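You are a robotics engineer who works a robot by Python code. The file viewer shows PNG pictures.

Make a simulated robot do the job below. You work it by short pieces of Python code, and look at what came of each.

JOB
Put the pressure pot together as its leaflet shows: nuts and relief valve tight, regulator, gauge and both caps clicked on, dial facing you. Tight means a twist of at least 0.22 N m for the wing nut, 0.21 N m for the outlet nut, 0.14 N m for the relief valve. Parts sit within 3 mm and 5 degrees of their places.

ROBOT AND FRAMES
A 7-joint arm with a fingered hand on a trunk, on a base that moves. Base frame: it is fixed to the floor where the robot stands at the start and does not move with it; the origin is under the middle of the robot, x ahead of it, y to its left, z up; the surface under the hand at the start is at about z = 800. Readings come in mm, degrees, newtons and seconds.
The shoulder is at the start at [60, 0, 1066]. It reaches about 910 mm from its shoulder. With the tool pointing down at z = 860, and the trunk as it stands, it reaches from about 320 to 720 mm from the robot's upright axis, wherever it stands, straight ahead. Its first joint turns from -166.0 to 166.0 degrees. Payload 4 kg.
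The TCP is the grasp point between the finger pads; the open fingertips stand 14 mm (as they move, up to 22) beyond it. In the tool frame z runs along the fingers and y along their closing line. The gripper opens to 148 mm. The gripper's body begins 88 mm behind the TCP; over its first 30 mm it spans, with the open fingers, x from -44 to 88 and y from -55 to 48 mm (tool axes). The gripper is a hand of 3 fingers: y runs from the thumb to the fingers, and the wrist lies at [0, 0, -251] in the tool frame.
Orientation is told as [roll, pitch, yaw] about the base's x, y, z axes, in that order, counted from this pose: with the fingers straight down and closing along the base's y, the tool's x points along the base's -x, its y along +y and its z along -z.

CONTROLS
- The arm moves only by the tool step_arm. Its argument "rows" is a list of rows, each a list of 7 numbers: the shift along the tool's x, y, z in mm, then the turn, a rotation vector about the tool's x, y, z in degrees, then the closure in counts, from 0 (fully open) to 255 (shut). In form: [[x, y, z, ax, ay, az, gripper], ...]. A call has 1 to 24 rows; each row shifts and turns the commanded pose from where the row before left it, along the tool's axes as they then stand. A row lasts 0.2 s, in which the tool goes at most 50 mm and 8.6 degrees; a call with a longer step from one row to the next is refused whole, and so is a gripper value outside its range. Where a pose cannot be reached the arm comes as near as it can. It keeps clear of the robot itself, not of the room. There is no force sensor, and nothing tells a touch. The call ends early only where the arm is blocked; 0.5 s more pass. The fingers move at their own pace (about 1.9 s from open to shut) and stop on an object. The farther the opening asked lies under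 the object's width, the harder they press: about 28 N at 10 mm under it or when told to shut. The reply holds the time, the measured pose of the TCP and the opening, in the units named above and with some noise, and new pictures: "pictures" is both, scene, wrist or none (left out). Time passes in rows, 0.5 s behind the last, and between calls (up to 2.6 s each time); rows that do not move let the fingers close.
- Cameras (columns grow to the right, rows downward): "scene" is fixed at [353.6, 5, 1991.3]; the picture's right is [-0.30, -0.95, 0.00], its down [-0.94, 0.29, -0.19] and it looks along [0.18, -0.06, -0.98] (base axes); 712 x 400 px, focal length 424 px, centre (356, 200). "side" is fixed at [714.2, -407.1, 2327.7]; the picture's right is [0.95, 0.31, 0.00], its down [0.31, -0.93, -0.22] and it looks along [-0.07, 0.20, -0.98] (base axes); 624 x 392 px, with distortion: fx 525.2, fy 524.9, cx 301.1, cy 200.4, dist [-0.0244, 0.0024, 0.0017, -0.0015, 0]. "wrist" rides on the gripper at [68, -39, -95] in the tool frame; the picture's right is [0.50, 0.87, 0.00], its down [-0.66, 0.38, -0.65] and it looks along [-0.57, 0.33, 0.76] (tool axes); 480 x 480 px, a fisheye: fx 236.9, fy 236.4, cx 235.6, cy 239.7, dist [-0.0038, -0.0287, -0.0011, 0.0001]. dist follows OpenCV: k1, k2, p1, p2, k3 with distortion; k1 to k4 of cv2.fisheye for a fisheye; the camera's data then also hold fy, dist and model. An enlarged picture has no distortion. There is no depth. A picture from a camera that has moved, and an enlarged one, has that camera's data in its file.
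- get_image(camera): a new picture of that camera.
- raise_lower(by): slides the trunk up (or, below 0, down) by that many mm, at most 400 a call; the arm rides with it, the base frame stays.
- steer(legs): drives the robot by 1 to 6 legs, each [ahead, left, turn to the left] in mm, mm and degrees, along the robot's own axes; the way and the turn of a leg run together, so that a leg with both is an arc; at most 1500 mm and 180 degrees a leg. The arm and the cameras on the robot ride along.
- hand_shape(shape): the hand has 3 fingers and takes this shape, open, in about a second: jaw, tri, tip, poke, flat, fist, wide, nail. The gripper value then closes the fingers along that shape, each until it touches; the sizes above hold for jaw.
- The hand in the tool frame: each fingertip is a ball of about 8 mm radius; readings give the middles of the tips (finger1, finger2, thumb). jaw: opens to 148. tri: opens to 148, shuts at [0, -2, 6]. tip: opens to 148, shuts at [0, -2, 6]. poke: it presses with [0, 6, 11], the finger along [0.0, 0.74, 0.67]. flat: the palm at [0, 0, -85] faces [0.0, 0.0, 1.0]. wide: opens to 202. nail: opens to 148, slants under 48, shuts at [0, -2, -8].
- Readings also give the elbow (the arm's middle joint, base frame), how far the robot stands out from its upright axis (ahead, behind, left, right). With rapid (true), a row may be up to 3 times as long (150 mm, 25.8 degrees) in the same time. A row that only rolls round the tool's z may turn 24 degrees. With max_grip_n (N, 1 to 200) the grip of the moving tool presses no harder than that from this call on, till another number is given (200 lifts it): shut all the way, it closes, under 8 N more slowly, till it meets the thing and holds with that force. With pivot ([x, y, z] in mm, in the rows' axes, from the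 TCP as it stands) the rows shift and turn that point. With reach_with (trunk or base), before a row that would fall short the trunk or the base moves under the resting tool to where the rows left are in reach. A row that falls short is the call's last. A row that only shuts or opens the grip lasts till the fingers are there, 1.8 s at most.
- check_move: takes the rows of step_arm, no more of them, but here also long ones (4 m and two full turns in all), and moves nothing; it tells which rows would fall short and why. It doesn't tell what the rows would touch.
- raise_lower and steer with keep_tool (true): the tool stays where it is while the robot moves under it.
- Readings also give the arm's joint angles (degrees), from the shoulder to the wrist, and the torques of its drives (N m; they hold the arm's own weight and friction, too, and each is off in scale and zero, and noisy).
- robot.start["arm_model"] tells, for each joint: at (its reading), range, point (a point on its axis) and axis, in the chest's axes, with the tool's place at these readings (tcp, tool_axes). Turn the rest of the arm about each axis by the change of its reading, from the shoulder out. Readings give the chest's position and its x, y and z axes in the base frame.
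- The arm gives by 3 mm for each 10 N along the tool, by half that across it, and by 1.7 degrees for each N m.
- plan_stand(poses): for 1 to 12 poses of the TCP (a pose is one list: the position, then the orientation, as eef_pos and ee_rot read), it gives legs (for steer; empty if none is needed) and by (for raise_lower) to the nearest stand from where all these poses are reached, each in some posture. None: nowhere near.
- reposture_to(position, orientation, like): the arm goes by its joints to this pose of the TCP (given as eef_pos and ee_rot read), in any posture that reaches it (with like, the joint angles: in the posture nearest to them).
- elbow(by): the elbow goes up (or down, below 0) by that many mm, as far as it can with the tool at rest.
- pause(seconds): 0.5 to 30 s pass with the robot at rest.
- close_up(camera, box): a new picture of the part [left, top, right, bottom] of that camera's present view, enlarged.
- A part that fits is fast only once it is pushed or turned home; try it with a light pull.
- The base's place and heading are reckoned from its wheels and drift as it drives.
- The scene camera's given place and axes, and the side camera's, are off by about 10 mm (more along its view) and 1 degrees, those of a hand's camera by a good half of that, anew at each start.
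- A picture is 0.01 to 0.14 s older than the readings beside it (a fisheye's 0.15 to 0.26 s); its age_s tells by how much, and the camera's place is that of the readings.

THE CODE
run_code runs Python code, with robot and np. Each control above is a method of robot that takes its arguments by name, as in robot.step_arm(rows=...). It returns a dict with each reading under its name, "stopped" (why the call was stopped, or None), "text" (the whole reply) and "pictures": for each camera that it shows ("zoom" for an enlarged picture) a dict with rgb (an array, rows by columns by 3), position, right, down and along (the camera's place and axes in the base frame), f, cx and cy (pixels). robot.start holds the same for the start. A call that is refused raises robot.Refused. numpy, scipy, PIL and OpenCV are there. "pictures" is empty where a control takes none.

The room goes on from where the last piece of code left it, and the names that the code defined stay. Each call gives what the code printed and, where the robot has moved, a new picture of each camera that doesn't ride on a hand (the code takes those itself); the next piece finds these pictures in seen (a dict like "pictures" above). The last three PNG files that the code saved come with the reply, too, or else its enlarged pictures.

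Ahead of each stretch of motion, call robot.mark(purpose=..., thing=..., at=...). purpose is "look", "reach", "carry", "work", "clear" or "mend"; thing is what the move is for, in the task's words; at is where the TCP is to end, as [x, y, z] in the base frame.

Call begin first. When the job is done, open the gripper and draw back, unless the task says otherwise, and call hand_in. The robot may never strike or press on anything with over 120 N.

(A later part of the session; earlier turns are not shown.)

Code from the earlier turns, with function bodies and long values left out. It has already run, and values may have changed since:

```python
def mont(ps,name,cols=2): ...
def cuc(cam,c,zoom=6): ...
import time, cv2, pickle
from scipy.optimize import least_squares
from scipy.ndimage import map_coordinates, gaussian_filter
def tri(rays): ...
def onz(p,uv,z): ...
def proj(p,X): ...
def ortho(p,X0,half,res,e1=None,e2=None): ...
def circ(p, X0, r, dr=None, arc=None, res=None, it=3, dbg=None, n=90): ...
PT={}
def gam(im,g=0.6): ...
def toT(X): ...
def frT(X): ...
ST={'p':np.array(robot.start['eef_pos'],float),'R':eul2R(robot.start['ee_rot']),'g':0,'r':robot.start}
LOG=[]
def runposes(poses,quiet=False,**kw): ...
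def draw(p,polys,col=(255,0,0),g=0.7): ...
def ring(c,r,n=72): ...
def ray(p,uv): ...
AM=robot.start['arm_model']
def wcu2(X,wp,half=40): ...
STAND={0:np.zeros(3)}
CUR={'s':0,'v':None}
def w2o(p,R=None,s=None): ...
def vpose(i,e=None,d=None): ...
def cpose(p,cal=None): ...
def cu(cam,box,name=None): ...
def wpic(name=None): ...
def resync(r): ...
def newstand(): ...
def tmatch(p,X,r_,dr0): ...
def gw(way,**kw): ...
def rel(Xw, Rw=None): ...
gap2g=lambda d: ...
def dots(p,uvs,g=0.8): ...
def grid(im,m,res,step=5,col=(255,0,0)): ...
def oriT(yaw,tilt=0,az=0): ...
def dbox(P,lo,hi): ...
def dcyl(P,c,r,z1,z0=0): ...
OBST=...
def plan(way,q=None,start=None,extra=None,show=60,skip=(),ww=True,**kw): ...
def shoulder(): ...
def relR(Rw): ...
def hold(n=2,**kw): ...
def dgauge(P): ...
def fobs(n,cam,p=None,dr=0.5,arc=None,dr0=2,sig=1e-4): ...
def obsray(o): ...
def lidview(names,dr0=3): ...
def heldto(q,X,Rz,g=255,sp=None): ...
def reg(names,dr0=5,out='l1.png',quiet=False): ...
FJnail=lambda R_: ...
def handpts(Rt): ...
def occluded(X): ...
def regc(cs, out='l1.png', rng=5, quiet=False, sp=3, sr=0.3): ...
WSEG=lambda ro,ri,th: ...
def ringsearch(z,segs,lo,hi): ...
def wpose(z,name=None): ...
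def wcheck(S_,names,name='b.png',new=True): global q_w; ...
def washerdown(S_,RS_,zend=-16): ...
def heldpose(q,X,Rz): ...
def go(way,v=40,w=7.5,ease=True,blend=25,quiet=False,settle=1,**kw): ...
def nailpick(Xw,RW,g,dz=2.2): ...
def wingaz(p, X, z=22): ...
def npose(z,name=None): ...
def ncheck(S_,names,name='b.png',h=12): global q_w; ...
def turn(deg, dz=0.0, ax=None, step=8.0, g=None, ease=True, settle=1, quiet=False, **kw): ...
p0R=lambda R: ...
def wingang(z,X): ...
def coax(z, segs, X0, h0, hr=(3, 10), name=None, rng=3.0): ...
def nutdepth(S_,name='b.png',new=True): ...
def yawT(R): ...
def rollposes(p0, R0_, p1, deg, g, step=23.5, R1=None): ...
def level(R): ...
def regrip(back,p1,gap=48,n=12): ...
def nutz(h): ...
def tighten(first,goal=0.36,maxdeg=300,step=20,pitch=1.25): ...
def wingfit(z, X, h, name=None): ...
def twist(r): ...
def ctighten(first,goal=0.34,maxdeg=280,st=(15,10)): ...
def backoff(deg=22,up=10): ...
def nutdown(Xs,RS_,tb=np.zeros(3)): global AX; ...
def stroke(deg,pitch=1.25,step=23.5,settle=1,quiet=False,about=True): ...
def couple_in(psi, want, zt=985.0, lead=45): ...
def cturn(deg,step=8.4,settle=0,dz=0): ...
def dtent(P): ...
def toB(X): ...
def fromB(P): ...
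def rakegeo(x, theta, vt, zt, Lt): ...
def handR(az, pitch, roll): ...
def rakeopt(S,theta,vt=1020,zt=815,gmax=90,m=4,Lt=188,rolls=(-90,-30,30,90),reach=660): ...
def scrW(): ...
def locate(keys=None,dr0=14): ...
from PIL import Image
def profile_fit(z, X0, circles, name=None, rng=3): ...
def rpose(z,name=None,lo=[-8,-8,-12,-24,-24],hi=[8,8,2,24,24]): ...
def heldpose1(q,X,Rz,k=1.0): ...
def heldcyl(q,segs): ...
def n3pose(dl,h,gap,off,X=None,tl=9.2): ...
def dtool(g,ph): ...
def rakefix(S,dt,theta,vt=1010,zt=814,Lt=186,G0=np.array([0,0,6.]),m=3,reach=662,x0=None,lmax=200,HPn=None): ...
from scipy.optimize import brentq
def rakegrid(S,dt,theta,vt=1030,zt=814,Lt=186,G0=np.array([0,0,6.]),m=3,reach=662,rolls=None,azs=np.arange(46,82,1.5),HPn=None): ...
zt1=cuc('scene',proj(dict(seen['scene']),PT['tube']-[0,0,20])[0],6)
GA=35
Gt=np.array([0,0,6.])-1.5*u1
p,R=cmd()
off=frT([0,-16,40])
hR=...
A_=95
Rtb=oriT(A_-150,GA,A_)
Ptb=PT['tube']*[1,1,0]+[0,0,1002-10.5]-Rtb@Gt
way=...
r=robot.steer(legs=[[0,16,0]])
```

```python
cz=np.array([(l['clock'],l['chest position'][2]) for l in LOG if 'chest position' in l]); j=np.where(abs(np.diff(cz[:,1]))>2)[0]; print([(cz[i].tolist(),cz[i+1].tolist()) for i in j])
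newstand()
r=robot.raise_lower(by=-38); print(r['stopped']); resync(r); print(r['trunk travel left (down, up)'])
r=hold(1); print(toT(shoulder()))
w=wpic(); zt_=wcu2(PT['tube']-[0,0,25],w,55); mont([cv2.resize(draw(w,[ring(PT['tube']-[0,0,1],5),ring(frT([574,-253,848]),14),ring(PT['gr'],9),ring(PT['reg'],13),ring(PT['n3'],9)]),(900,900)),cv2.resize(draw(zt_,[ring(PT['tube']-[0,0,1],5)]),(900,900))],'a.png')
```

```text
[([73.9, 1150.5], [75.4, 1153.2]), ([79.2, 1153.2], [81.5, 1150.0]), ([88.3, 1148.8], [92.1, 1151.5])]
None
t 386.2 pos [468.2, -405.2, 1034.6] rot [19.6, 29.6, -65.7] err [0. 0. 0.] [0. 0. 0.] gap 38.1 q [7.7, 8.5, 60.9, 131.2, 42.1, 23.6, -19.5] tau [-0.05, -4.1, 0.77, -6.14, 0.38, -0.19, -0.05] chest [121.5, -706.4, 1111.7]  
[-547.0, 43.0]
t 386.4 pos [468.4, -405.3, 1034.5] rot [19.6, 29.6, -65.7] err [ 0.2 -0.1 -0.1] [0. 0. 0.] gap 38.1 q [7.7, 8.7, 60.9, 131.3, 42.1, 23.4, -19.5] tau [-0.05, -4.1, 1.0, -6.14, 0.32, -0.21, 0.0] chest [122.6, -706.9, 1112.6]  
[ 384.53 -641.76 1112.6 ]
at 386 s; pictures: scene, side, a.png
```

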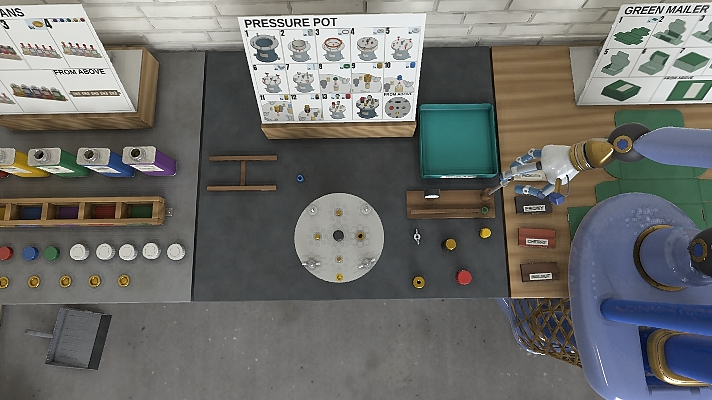

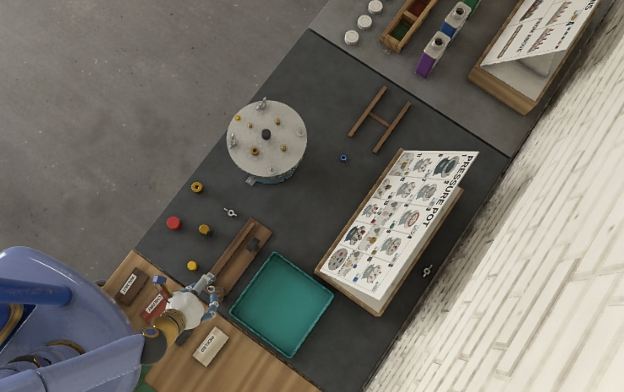

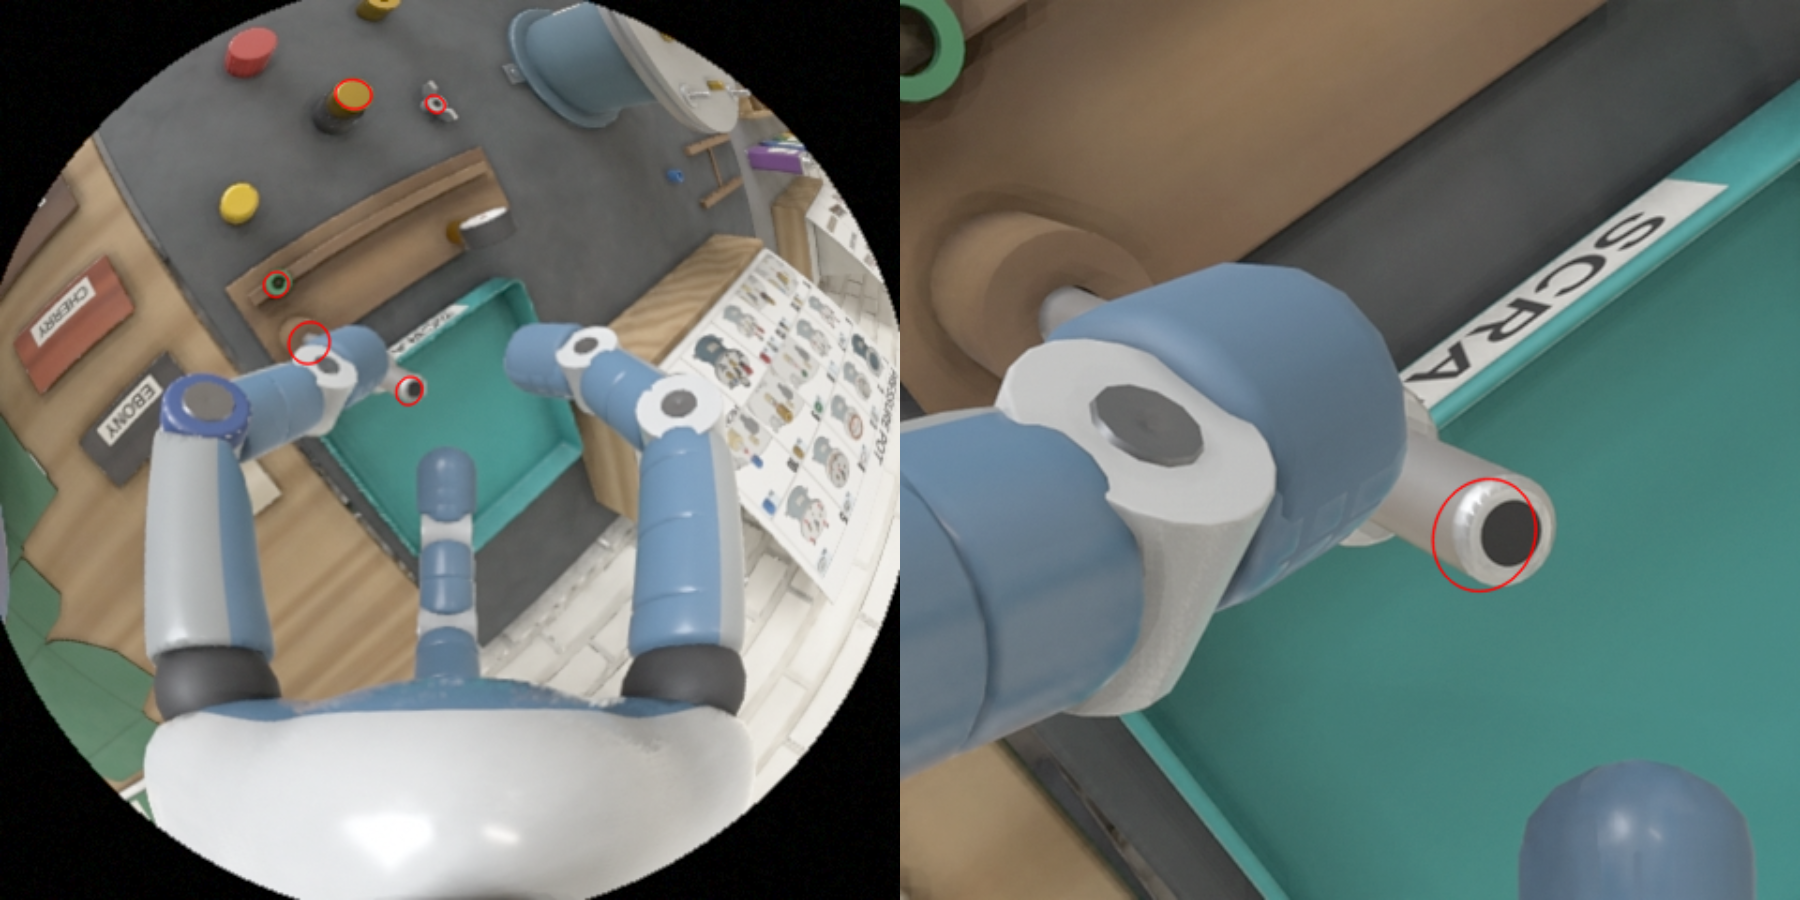

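```python
zg=wcu2(PT['gr'],w,40); cg,rg,e=circ(zg,tmatch(zg,PT['gr'],9,5),9,dr=1.0); print('ring',toT(cg-PT['gr']),rg,e)
zn=wcu2(PT['n3'],w,40); cn,rn,e=circ(zn,tmatch(zn,PT['n3'],4.33,5),4.33,dr=0.8); print('n3',toT(cn-PT['n3']),rn,e)
zs=cuc('side',proj(dict(seen['side']),PT['tube'])[0],6); zsc=cuc('scene',proj(dict(seen['scene']),PT['tube'])[0],6)
zt_=wcu2(PT['tube'],w,40); dbg=[]; rs=[]
for z_ in (zt_,zt1,zs):
    c,rr,e=circ(z_,tmatch(z_,PT['tube'],2.9,5),2.9,dr=0.5,dbg=dbg); o,_=cpose(z_); rs.append((o,(c-o)/np.linalg.norm(c-o))); print(toT(c),rr,e)
print(toT(tri(rs)[0]),tri(rs)[1],toT(tri(rs[1:])[0]),toT(tri(rs[:2])[0]))
mont(dbg,'b.png',3); mont([cv2.resize(gam(z_['rgb'],.8),(900,560)) for z_ in (zs,zsc)],'a.png')
```

```text
ring [0.76 2.41 0.  ] 9.064028763706412 0.05760819982153521
n3 [0.56 2.34 0.  ] 4.239482577561985 0.00225990620460878
[ 574.43 -251.49 1003.02] 2.9859699967442745 0.0026231471134785926
[ 573.51 -253.35 1003.02] 2.9419006605911044 0.001927988050338856
[ 573.41 -253.47 1003.02] 2.993206177391054 0.008429435728629642
[ 573.38 -252.71 1005.12] [0.595850861283921, 0.36458955732335424, 0.76164952501365] [ 573.46 -253.41 1003.02] [ 572.88 -252.32 1005.99]
at 386 s; pictures: b.png, a.png
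```

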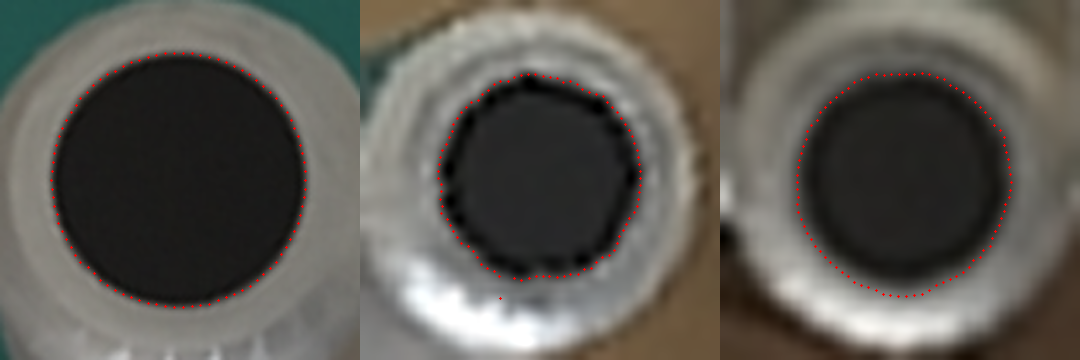

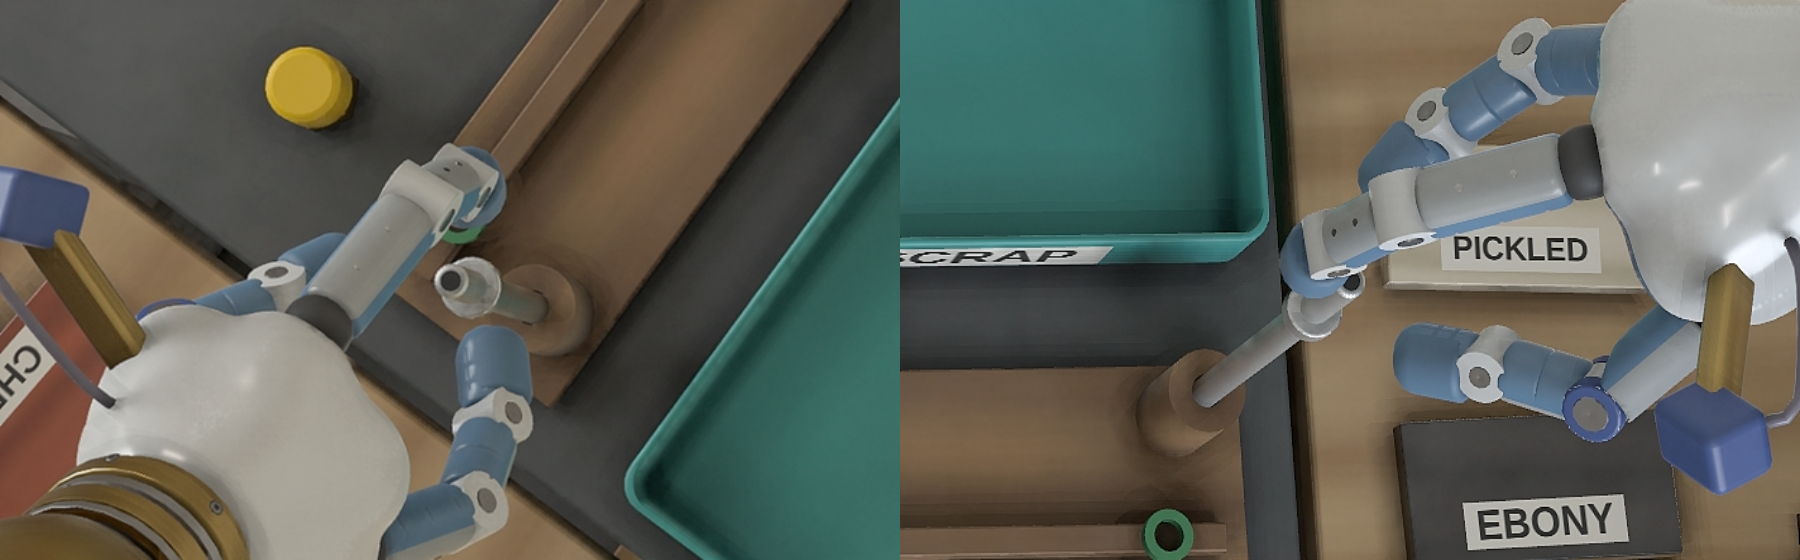

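```python
dd=frT([0.85,2.15,0]); STAND[CUR['s']][:2]-=dd[:2]
c,rr,e=circ(zt_,tmatch(zt_,PT['tube'],2.9,5),2.9,dr=0.5); print(toT(c))
Ptb=c*[1,1,0]+[0,0,1003-11.5]-Rtb@Gt
r=go([(rel(Ptb+[0,0,10]),relR(Rtb),gap2g(30),14),(rel(Ptb),relR(Rtb),gap2g(22),7)],v=12,blend=2,settle=2); print(r['fingertips'])
w=wpic(); zt_=wcu2(PT['tube'],w,50); c2,rr,e=circ(zt_,tmatch(zt_,PT['tube'],2.9,5),2.9,dr=0.5); P,R=vpose(CUR['v']); print(rr,e,'top in tool',R.T@(c2-P),'want',Gt-11.5*dtool(GA,210))
Image.fromarray(cv2.resize(gam(zt_['rgb'],0.8),(800,800),interpolation=cv2.INTER_CUBIC)).save('a.png')
```

```text
[ 573.58 -253.64 1003.02]
t 388.5 pos [470.1, -403.5, 996.3] rot [19.1, 29.9, -65.9] err [-0.79 -0.19 -1.08] [0.04 0.2  0.21] gap 20.3 q [2.6, 17.2, 57.6, 132.9, 38.6, 14.9, -19.6] tau [-0.17, -5.92, 2.03, -5.95, 0.16, -0.06, 0.0] chest [122.6, -706.8, 1112.6]  
[[11.4, 7.2, 4.1], [-11.1, 6.9, 4.1], [0.5, -16.3, 4.5]]
2.942577856610604 0.017923222868634917 top in tool [ 3.95  0.27 -5.7 ] want [ 4.41  2.55 -3.42]
at 388 s; pictures: scene, side, a.png
```

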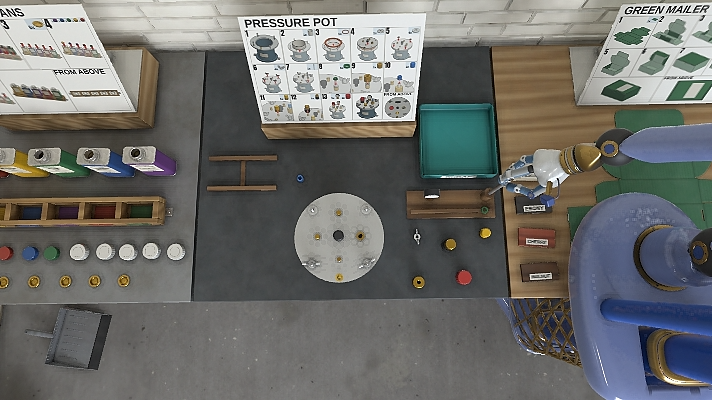

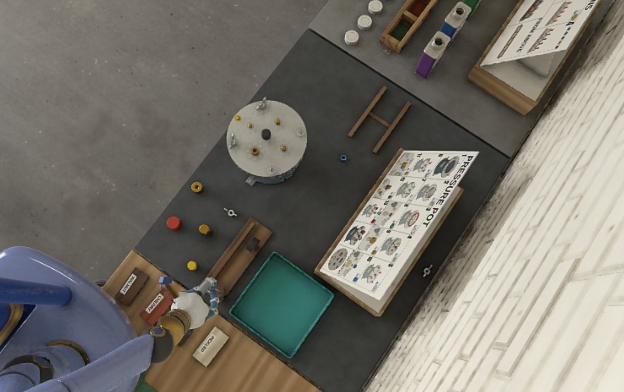

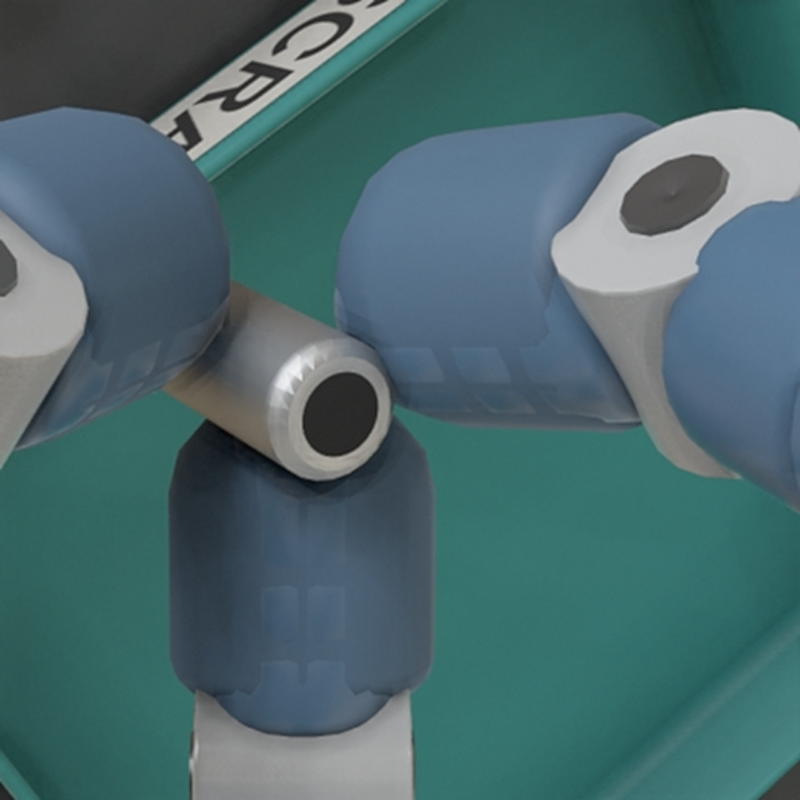

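```python
r=runposes([(ST['p'].copy(),ST['R'].copy(),255)]*2,max_grip_n=14); print(r['fingertips'])
w=wpic(); zt_=wcu2(PT['tube'],w,50); c2,rr,e=circ(zt_,tmatch(zt_,PT['tube'],2.9,6),2.9,dr=0.5); P,R=vpose(CUR['v']); o,_=cpose(zt_); c3_=o+(c2-o)*3.0/rr; print(rr,e,'top in tool',R.T@(c3_-P),toT(c3_))
Image.fromarray(cv2.resize(gam(zt_['rgb'],0.8),(800,800),interpolation=cv2.INTER_CUBIC)).save('a.png')
```

```text
t 389.9 pos [470.2, -403.7, 995.8] rot [19.1, 29.8, -65.9] err [-0.69 -0.39 -1.58] [-0.05  0.16  0.2 ] gap 8.2 q [2.4, 17.2, 57.4, 132.8, 38.5, 14.9, -19.5] tau [0.41, -5.88, 2.36, -5.82, 0.34, -0.2, -0.03] chest [122.6, -706.9, 1112.6]  
[[9.1, 4.5, 5.8], [-10.3, 6.5, 6.8], [-0.1, -10.2, 4.8]]
2.959098445635745 0.00327229034953068 top in tool [ 3.08  3.3  -4.16] [ 574.22 -255.1  1001.68]
at 390 s; pictures: scene, side, a.png
```

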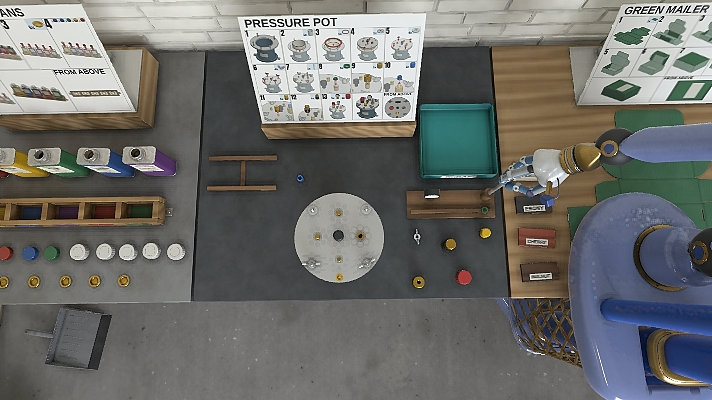

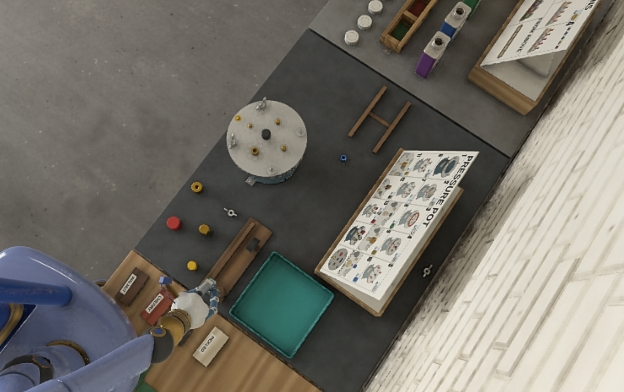

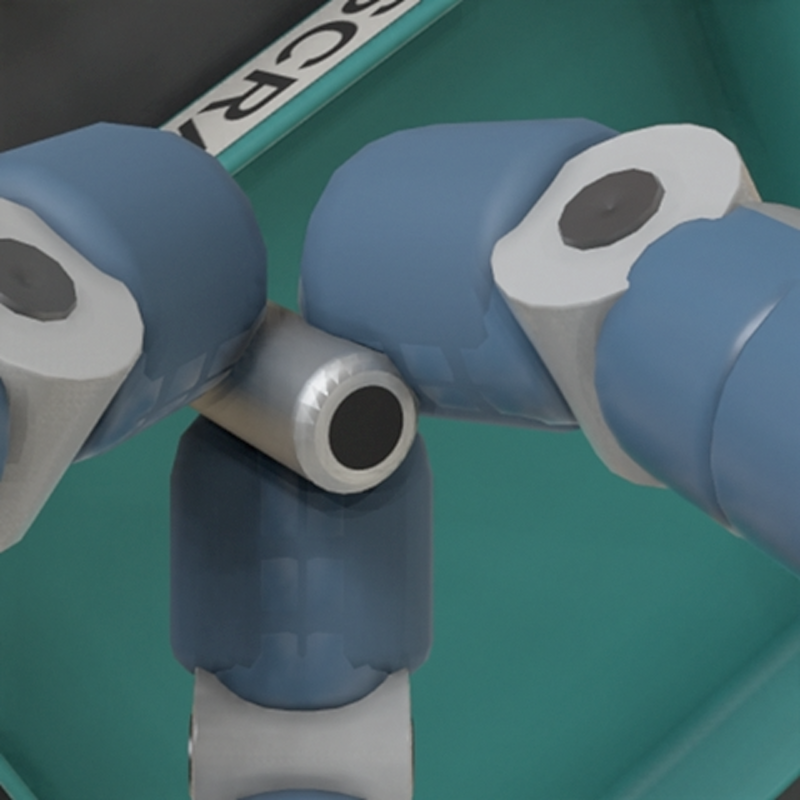

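```python
robot.mark(purpose='carry',thing='dip tube, as a rake for the wing nut behind the leaflet',at=[float(x) for x in w2o(frT([1008,-45,870]))])
p0=ST['p'].copy(); r=go([(p0+[0,0,10],None,255,8),(p0+[0,0,70],None,255,18)],v=15,blend=2,settle=2); print(r['fingertips'])
w=wpic(); P,R=vpose(CUR['v']); zt_=wcu2(P+R@[0,0,10],w,110)
zs=cuc('side',proj(dict(seen['side']),PT['tube']+[0,0,-20])[0],4); zsc=cuc('scene',proj(dict(seen['scene']),PT['tube']+[0,0,-20])[0],4)
Image.fromarray(cv2.resize(gam(zt_['rgb'],0.8),(800,800),interpolation=cv2.INTER_CUBIC)).save('b.png'); mont([cv2.resize(gam(z_['rgb'],.8),(960,560)) for z_ in (zs,zsc)],'a.png')
```

```text
t 391.7 pos [469.3, -403.6, 1065.6] rot [19.2, 29.9, -65.9] err [-1.59 -0.29 -1.78] [0.07 0.12 0.16] gap 8.9 q [9.2, 2.6, 60.3, 127.8, 43.4, 32.1, -17.7] tau [0.2, -3.12, 0.21, -6.98, 0.58, -0.25, -0.04] chest [122.4, -706.8, 1112.6]  
[[7.1, 3.8, 4.5], [-9.9, 6.3, 5.3], [-0.1, -10.2, 4.8]]
at 392 s; pictures: scene, side, b.png, a.png
```

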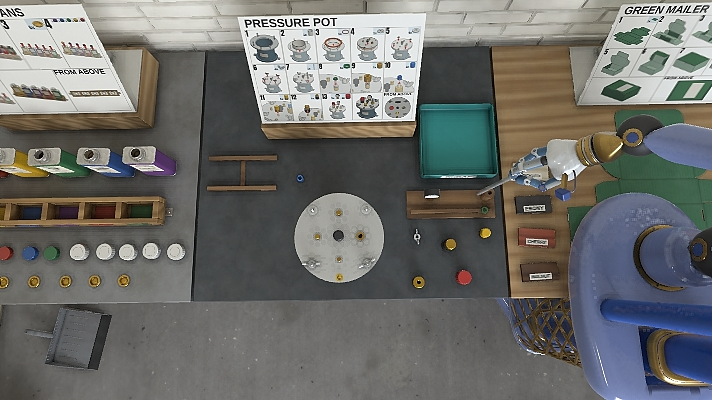

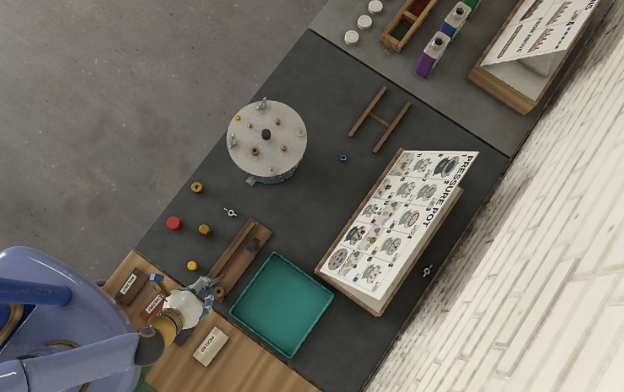

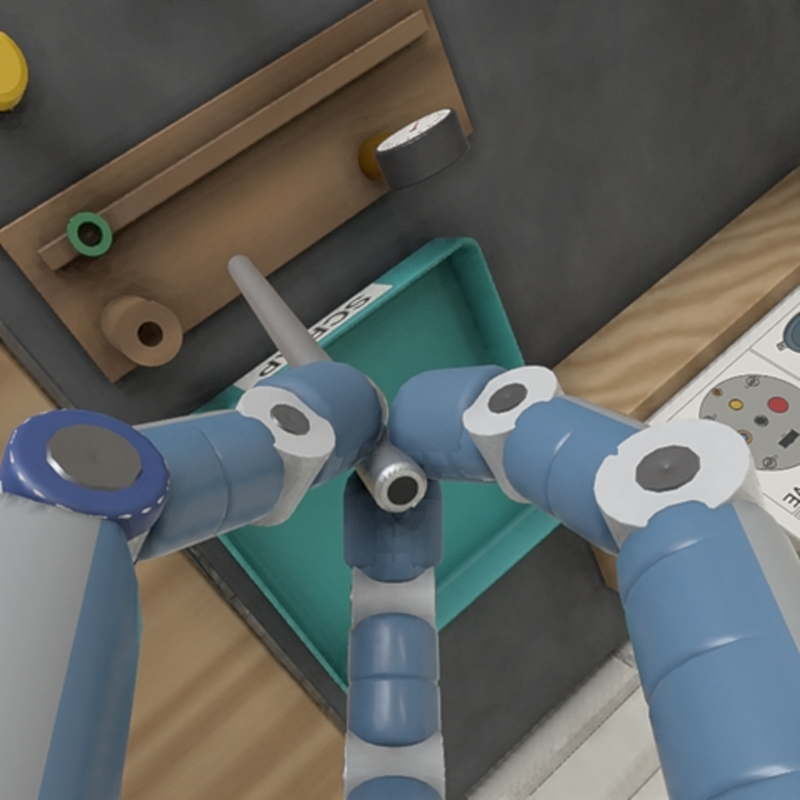

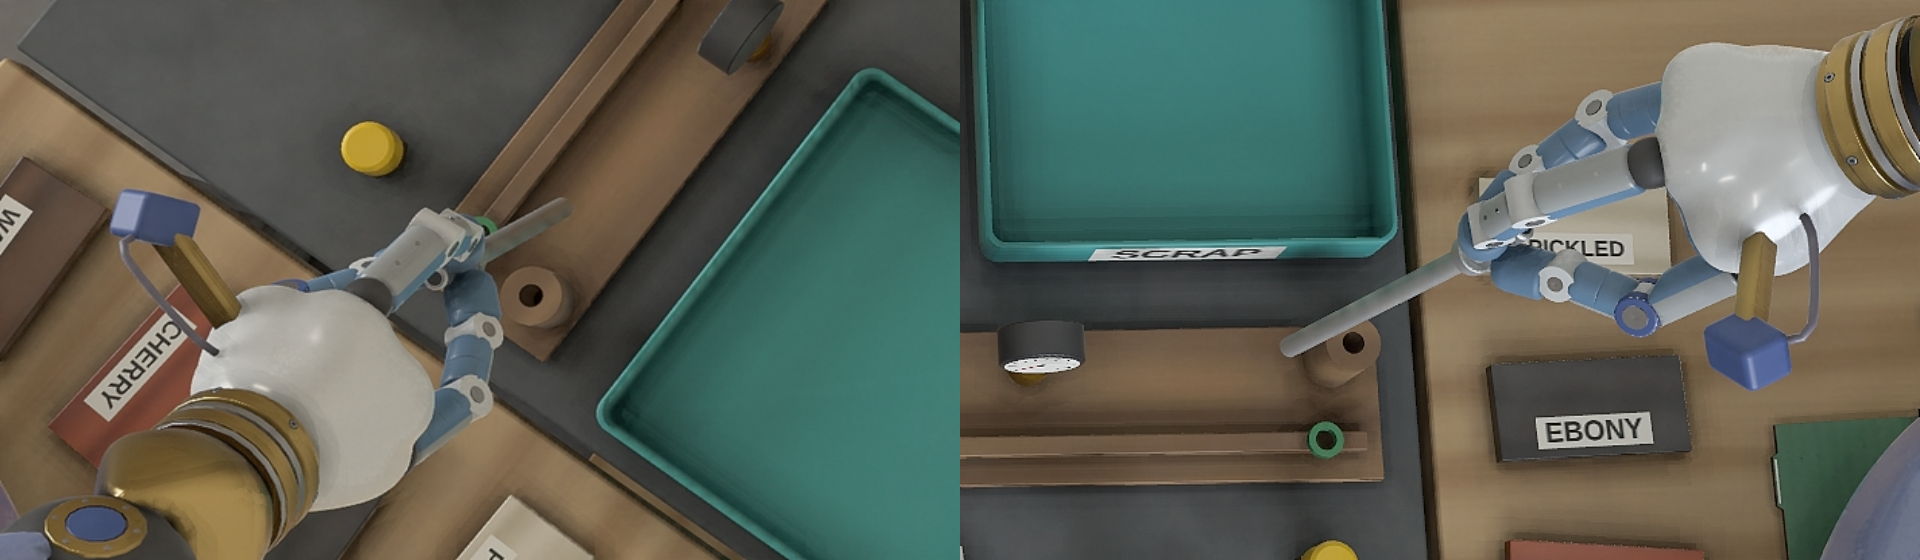

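```python
def tubetop(z,X0,n0,dr0=4):
    # dark disc (r 3) on the tube's top, its plane square to n0
    e1=np.cross(n0,[0.3,0.5,0.8]); e1/=np.linalg.norm(e1); e2=np.cross(n0,e1); X=np.array(X0,float); o,_=cpose(z)
    for it in range(2):
        im,back,m=ortho(z,X,dr0+5,0.06,e1,e2); g=im.astype(float).max(2); dark=cv2.blur(g,(61,61)); ring_=cv2.blur(g,(131,131)); sc=dark-0.8*ring_; k=int(dr0/0.06); sub=sc[m-k:m+k+1,m-k:m+k+1]; j,i=np.unravel_index(sub.argmin(),sub.shape); q=np.array([m-k+i,m-k+j,50.])
        f=gaussian_filter(g,1.5); th=np.linspace(0,2*np.pi,72,endpoint=False)
        for d in (14,6):
            s_=np.arange(-d,d+.01,.25); XX=q[0]+(q[2]+s_[None])*np.cos(th)[:,None]; YY=q[1]+(q[2]+s_[None])*np.sin(th)[:,None]; G=np.gradient(np.sqrt(map_coordinates(f,[YY,XX],order=1)),axis=1); i=G.argmax(1); a=np.arange(72); pts=np.stack([XX[a,i],YY[a,i]],1)
            q=least_squares(lambda q:np.linalg.norm(pts-q[:2],axis=1)-q[2],q,loss='cauchy').x
        c=back(q[:2]); X=c
    return c,q[2]*0.06
def tubeedges(z,T,d,ss,rt=4.6,dr=2.5):
    o,_=cpose(z); f=gaussian_filter(np.asarray(z['rgb']).astype(float),(.8,.8,0)); out=[]
    for s_ in ss:
        C=T+d*s_; n=np.cross(d,C-o); n/=np.linalg.norm(n)
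        for sg in (1,-1):
            t=np.linspace(rt-dr,rt+dr,61); uv=proj(z,C+sg*t[:,None]*n)
            if uv.min()<2 or uv[:,0].max()>f.shape[1]-3 or uv[:,1].max()>f.shape[0]-3: continue
            g=np.linalg.norm(np.gradient(gaussian_filter(np.stack([map_coordinates(f[...,j],[uv[:,1],uv[:,0]],order=1) for j in range(3)],-1),(1.5,0)),axis=0),axis=1); out.append((uv[g.argmax()],sg))
    return out
sc=zt_['rgb'].shape[0]/800; rs=[ray(zt_,np.array([239,265])*sc),ray(zs,np.array([565/960*zs['rgb'].shape[1],205/560*zs['rgb'].shape[0]])),ray(zsc,np.array([(1290-960)/960*zsc['rgb'].shape[1],348/560*zsc['rgb'].shape[0]]))]
tip,e=tri(rs); print(toT(tip),e)
T=P+R@[3,3,-4]; d=(tip-T)/np.linalg.norm(tip-T); z1=wcu2(T,w,40); c,rr=tubetop(z1,T,d); o,_=cpose(z1); T=o+(c-o)*3/rr; print(rr,'top in tool',R.T@(T-P)); d=tip-T; print(np.linalg.norm(d)); d/=np.linalg.norm(d); dt=R.T@d; print('gamma',np.degrees(np.arccos(dt[2])),'phi',np.degrees(np.arctan2(dt[1],dt[0]))%360)
z2=wcu2(T+d*120,w,45); E=tubeedges(z2,T,d,np.arange(90,190,5.)); Image.fromarray(cv2.resize(dots(z2,[[u for u,s_ in E]]),(800,800),interpolation=cv2.INTER_CUBIC)).save('a.png')
```

```text
[ 564.69 -210.88  880.21] [0.9182058961917458, 1.829127332316838, 1.3403747454251675]
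2.96740428913059 top in tool [-1.24  2.28 -4.38]
195.24501895130487
gamma 20.687108127888074 phi 214.51937961990802
at 392 s; pictures: a.png
```

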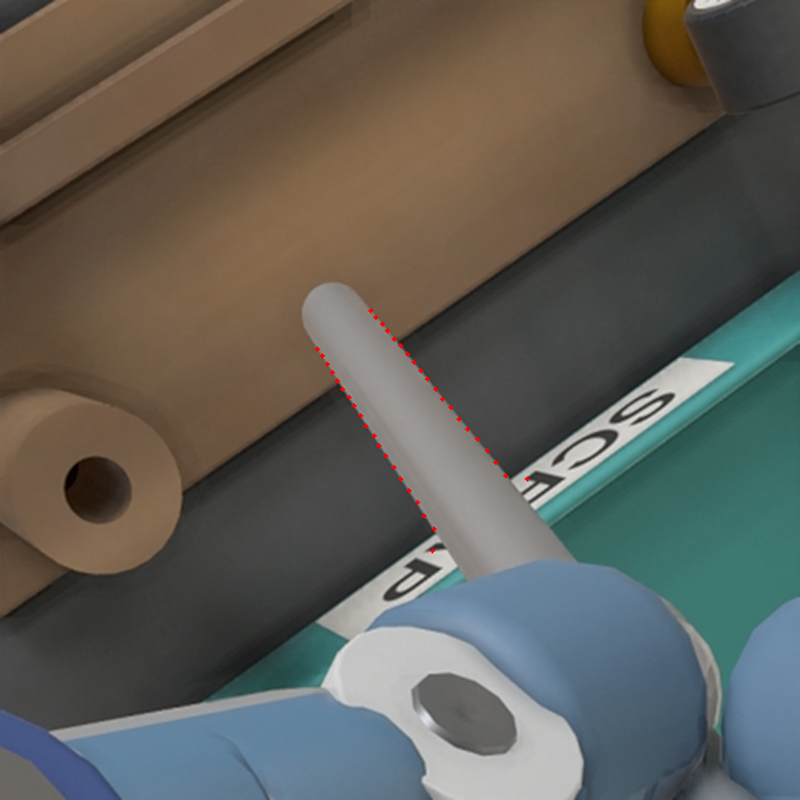

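```python
za=cuc('scene',proj(dict(seen['scene']),tip)[0],6); zb=cuc('side',proj(dict(seen['side']),tip)[0],6); zc_=wcu2(tip,w,40)
def axview(z,T,d,s0,half=15,res=0.05):
    o,_=cpose(z); C=T+d*s0; n=np.cross(d,C-o); n/=np.linalg.norm(n); im,back,m=ortho(z,C,half,res,n,d); return grid(gam(im,0.8),m,res)
mont([axview(z_,T,d,192) for z_ in (za,zb,zc_)],'a.png',3)
# radius from the holder's hole and the tube's edges
zh=wcu2(frT([574,-253,848]),w,40); dbg=[]; print([ (toT(c_[0]).round(1),round(c_[1],2)) for c_ in [circ(zh,tmatch(zh,frT([574,-253,848]),5.5,4),5.5,dr=1,dbg=dbg)]])
o,_=cpose(z2); print(np.round([np.dot(np.cross(d,ray(z2,u)[1])/np.linalg.norm(np.cross(d,ray(z2,u)[1])),o-T) for u,s_ in E],2))
```

```text
[(array([ 572.6, -254. ,  848. ]), np.float64(5.53))]
[ 6.82 -6.16  5.42 -4.67  5.42 -4.67  5.42 -4.67  5.5  -4.59  5.5  -4.59  5.5  -4.59  5.5  -4.59  5.5  -4.51  5.5  -4.51  5.58 -4.51  5.58 -4.51  5.58 -4.43  5.58 -4.43
  5.67 -4.43  5.58 -4.34  5.67 -4.34  5.67 -4.34  5.67 -4.34  5.67 -4.26]
at 392 s; pictures: a.png
```

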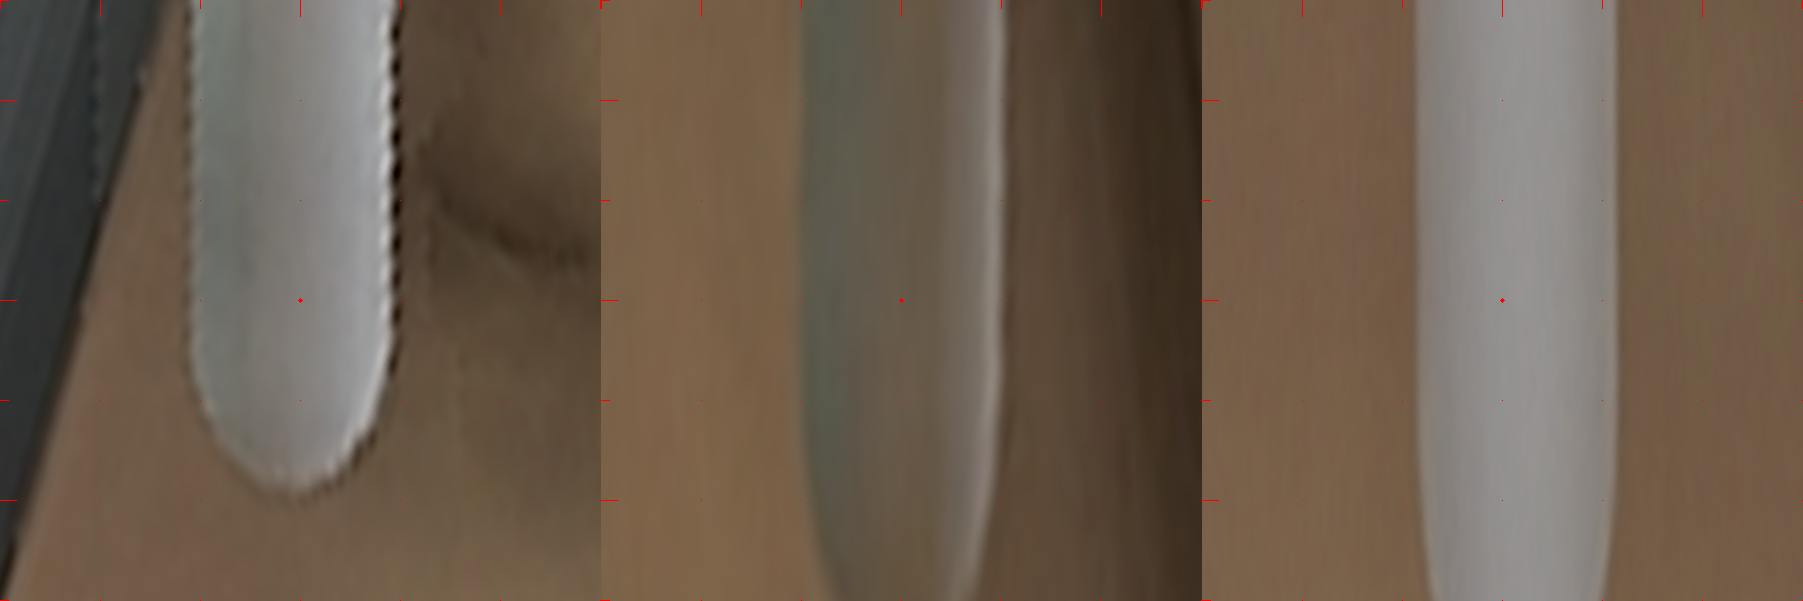

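```python
TB={'top':R.T@(T-P),'d':dt.copy(),'L':197.}
def tubeH(): return np.array([list(TB['top']+TB['d']*s_)+[8 if 28<s_<40 else 5] for s_ in list(np.linspace(5,TB['L']-4,14))])
def rakepose(tipT,az,th,roll):
    # hand azimuth az, tube slope th; table coordinates in, world pose out
    pit=brentq(lambda p:np.degrees(np.arcsin(-(handR(0,p,roll)@TB['d'])[2]))-th,-20,85); R_=hR(az,pit,roll)
    return frT(tipT)-R_@(TB['top']+TB['d']*TB['L']),R_
del OBST['tube']; OBST['sock']=lambda P:dcyl(P,np.array([573,-253.7]),14.5,848); OBST['mailer']=lambda P:dbox(P,[840,-1000,700],[1040,-540,1060])
Pe,Re=rakepose([1014,-45,842],64,19,27); print(toT(Pe),toT(Re@TB['d']))
way=[(frT([700,-290,1045]),hR(82,40,45),255),(frT([880,-290,975]),hR(68,23,30),255),(Pe,Re,255,30)]
ps,Q=plan(way,v=38,w=7,extra=tubeH(),show=70); print(gw(way,check=True)); print(Q[::2].round())
```

```text
[1002.8  -226.2   906.98] [ 0.07  0.94 -0.33]
rows 28 q end [ -8.  68.  23.  75. 105.  32.  -2.] qmin [ -8.   3.  23.  75.  45.  29. -16.] qmax [  9.  68.  59. 130. 113.  37.  40.] {'table': (40.0, 'held', 27), 'wall': (15.7, 'f1link', 27), 'box': (10.5, 'held', 25), 'tent': (27.0, 'held', 25), 'mailer': (0.6, 'fore', 25), 'sock': (41.7, 'held', 0)}
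every row is in reach
fingertips at the last pose, as now bent (base frame): [[899.0, -497.0, 904.0], [888.0, -490.0, 894.0], [892.0, -485.0, 912.0]]
[[  9.   3.  59. 128.  45.  32. -16.]
 [  8.   5.  56. 128.  49.  32. -10.]
 [  8.   7.  52. 128.  54.  32.  -4.]
 [  8.   9.  49. 129.  59.  33.   2.]
 [  7.  10.  46. 129.  64.  33.   8.]
 [  6.  11.  43. 130.  69.  32.  15.]
 [  6.  12.  40. 130.  73.  32.  23.]
 [  5.  13.  38. 130.  78.  31.  31.]
 [  3.  14.  35. 129.  81.  30.  40.]
 [  5.  25.  33. 125.  98.  29.  16.]
 [  3.  37.  29. 118. 110.  33.  -4.]
 [  1.  48.  25. 107. 113.  37. -12.]
 [ -3.  56.  24.  94. 111.  34. -10.]
 [ -7.  65.  23.  79. 106.  32.  -4.]]
at 392 s; pictures: scene, side
```

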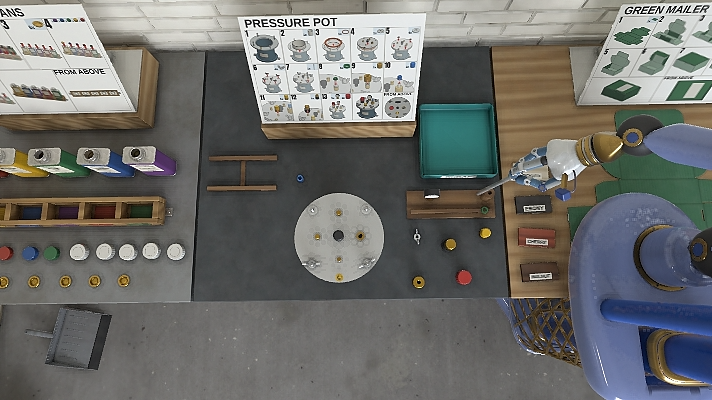

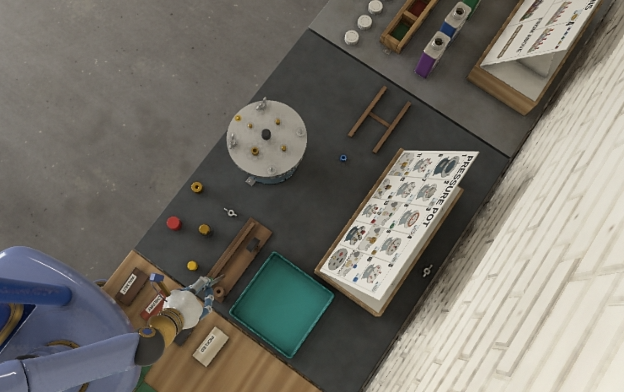

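```python
zm=cu('scene',[540,0,712,120]); Image.fromarray(gam(zm['rgb'],0.9)).resize((1376,960),Image.BICUBIC).save('a.png'); print(zm['rgb'].shape)
a=dict(seen['scene'])
for n,uv in dict(fb=(577,105),bb=(570,48)).items(): print(n,toT(onz(a,uv,798.2)).round())
o,d_=ray(a,(622,4)); oT,dT=toT(o),toT(d_); lb=toT(onz(a,(577,105),798.2))[1]; print('top',oT+dT*(lb-oT[1])/dT[1])
```

```text
(400, 712, 3)
fb [ 847. -549.  798.]
bb [1034. -548.  798.]
top [1000.64 -548.73 1055.27]
at 392 s; pictures: a.png
```

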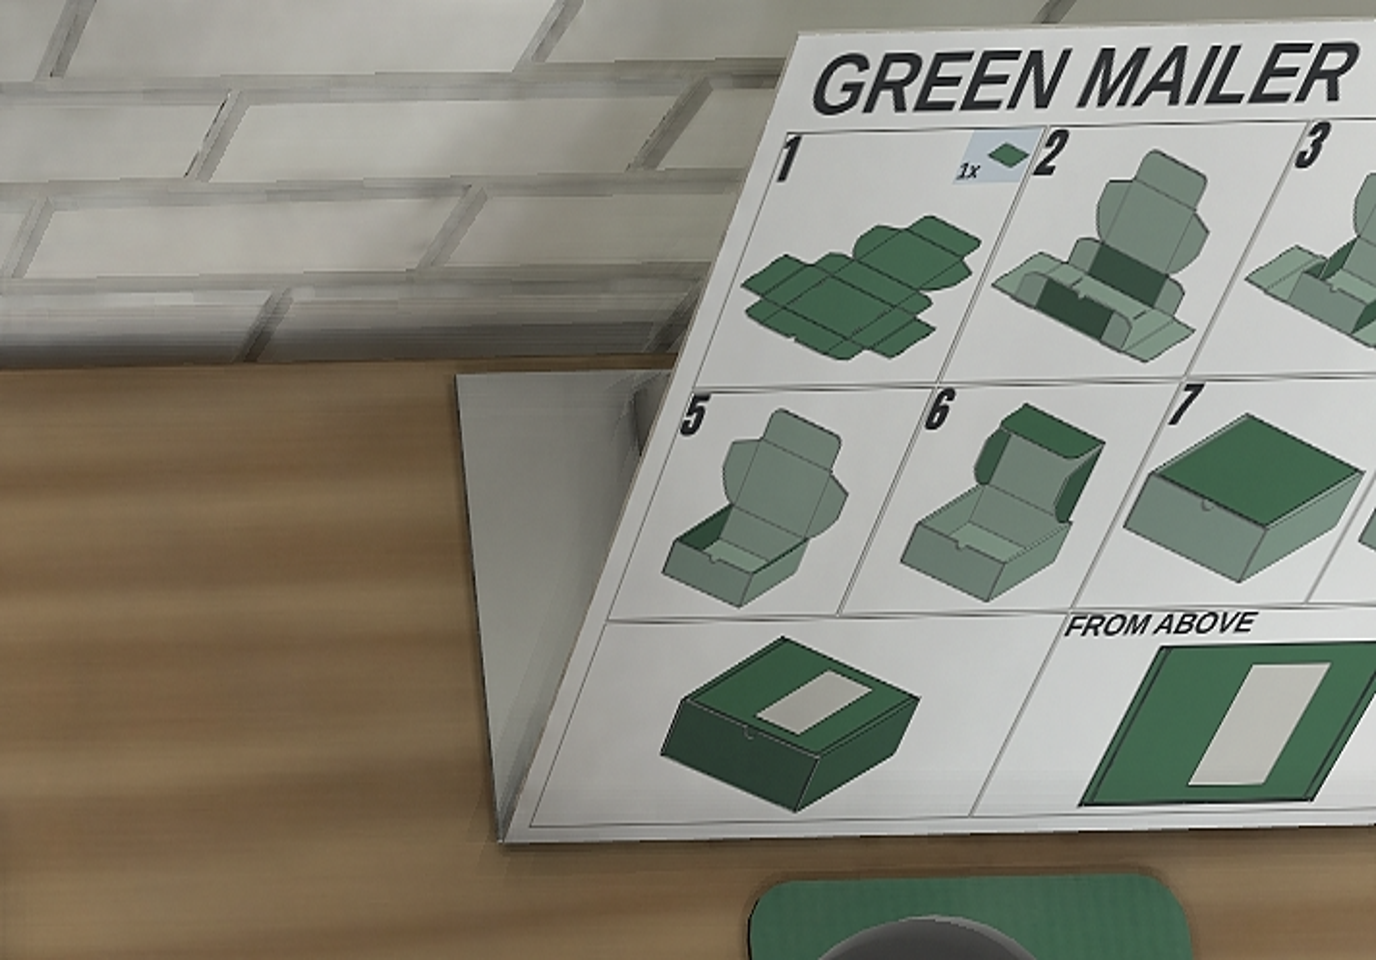

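```python
def dconvex(P,poly,l0,l1):
    poly=np.array(poly,float); Q=P[:,[0,2]]; d=[];ins=[]
    for a,b in zip(poly,np.roll(poly,-1,0)):
        t=np.clip((Q-a)@(b-a)/((b-a)@(b-a)),0,1); d.append(np.linalg.norm(Q-a-t[:,None]*(b-a),axis=1)); ins.append((b-a)[0]*(Q-a)[:,1]-(b-a)[1]*(Q-a)[:,0]<0)
    a=np.min(d,0)*np.where(np.all(ins,0),-1,1); b=np.maximum(l0-P[:,1],P[:,1]-l1); d=np.stack([a,b],1)
    return np.linalg.norm(np.maximum(d,0),axis=1)+np.minimum(d.max(1),0)
OBST['mailer']=lambda P:dconvex(P,[(843,798),(998,1060),(1036,1060),(1036,798)],-1000,-546)
Pe,Re=rakepose([1012,-78,852],62,19,27); print(toT(Pe),toT(Re@TB['d']))
way=[(frT([700,-295,1045]),hR(82,40,45),255),(frT([880,-300,980]),hR(67,23,30),255),(Pe,Re,255,30)]
ps,Q=plan(way,v=38,w=7,extra=tubeH(),show=70)
r=gw(way,v=38,w=7,settle=2); print(r['fingertips'])
w=wpic(); P,R=vpose(CUR['v']); T=P+R@TB['top']; d=R@TB['d']; tip=T+d*TB['L']
Image.fromarray(draw(w,[[T+d*s_ for s_ in np.linspace(0,197,20)]],g=0.8)).resize((1000,1000)).save('a.png')
```

```text
[ 994.49 -258.7   916.98] [ 0.1   0.94 -0.33]
rows 28 q end [ -5.  63.  22.  83. 111.  34.  -8.] qmin [ -5.   3.  22.  83.  45.  30. -16.] qmax [  9.  63.  59. 130. 114.  38.  38.] {'table': (50.0, 'held', 27), 'wall': (26.0, 'f1link', 27), 'box': (37.7, 'held', 25), 'tent': (43.2, 'held', 25), 'mailer': (55.1, 'fore', 27), 'sock': (41.6, 'held', 0)}
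t 398.7 pos [873.4, -524.2, 915.9] rot [-65.3, 30.5, 148.8] err [-0.94 -0.79 -1.08] [-0.09  0.14 -0.17] gap 9.1 q [2.5, 66.7, 33.7, 83.1, 107.1, 26.3, -13.5] tau [0.34, -16.66, 5.71, -5.06, 0.39, 1.31, -0.03] chest [122.3, -707.4, 1112.6]  
[[7.2, 4.5, 4.7], [-8.5, 4.9, 4.8], [-0.2, -12.5, 4.8]]
at 399 s; pictures: scene, side, a.png
```

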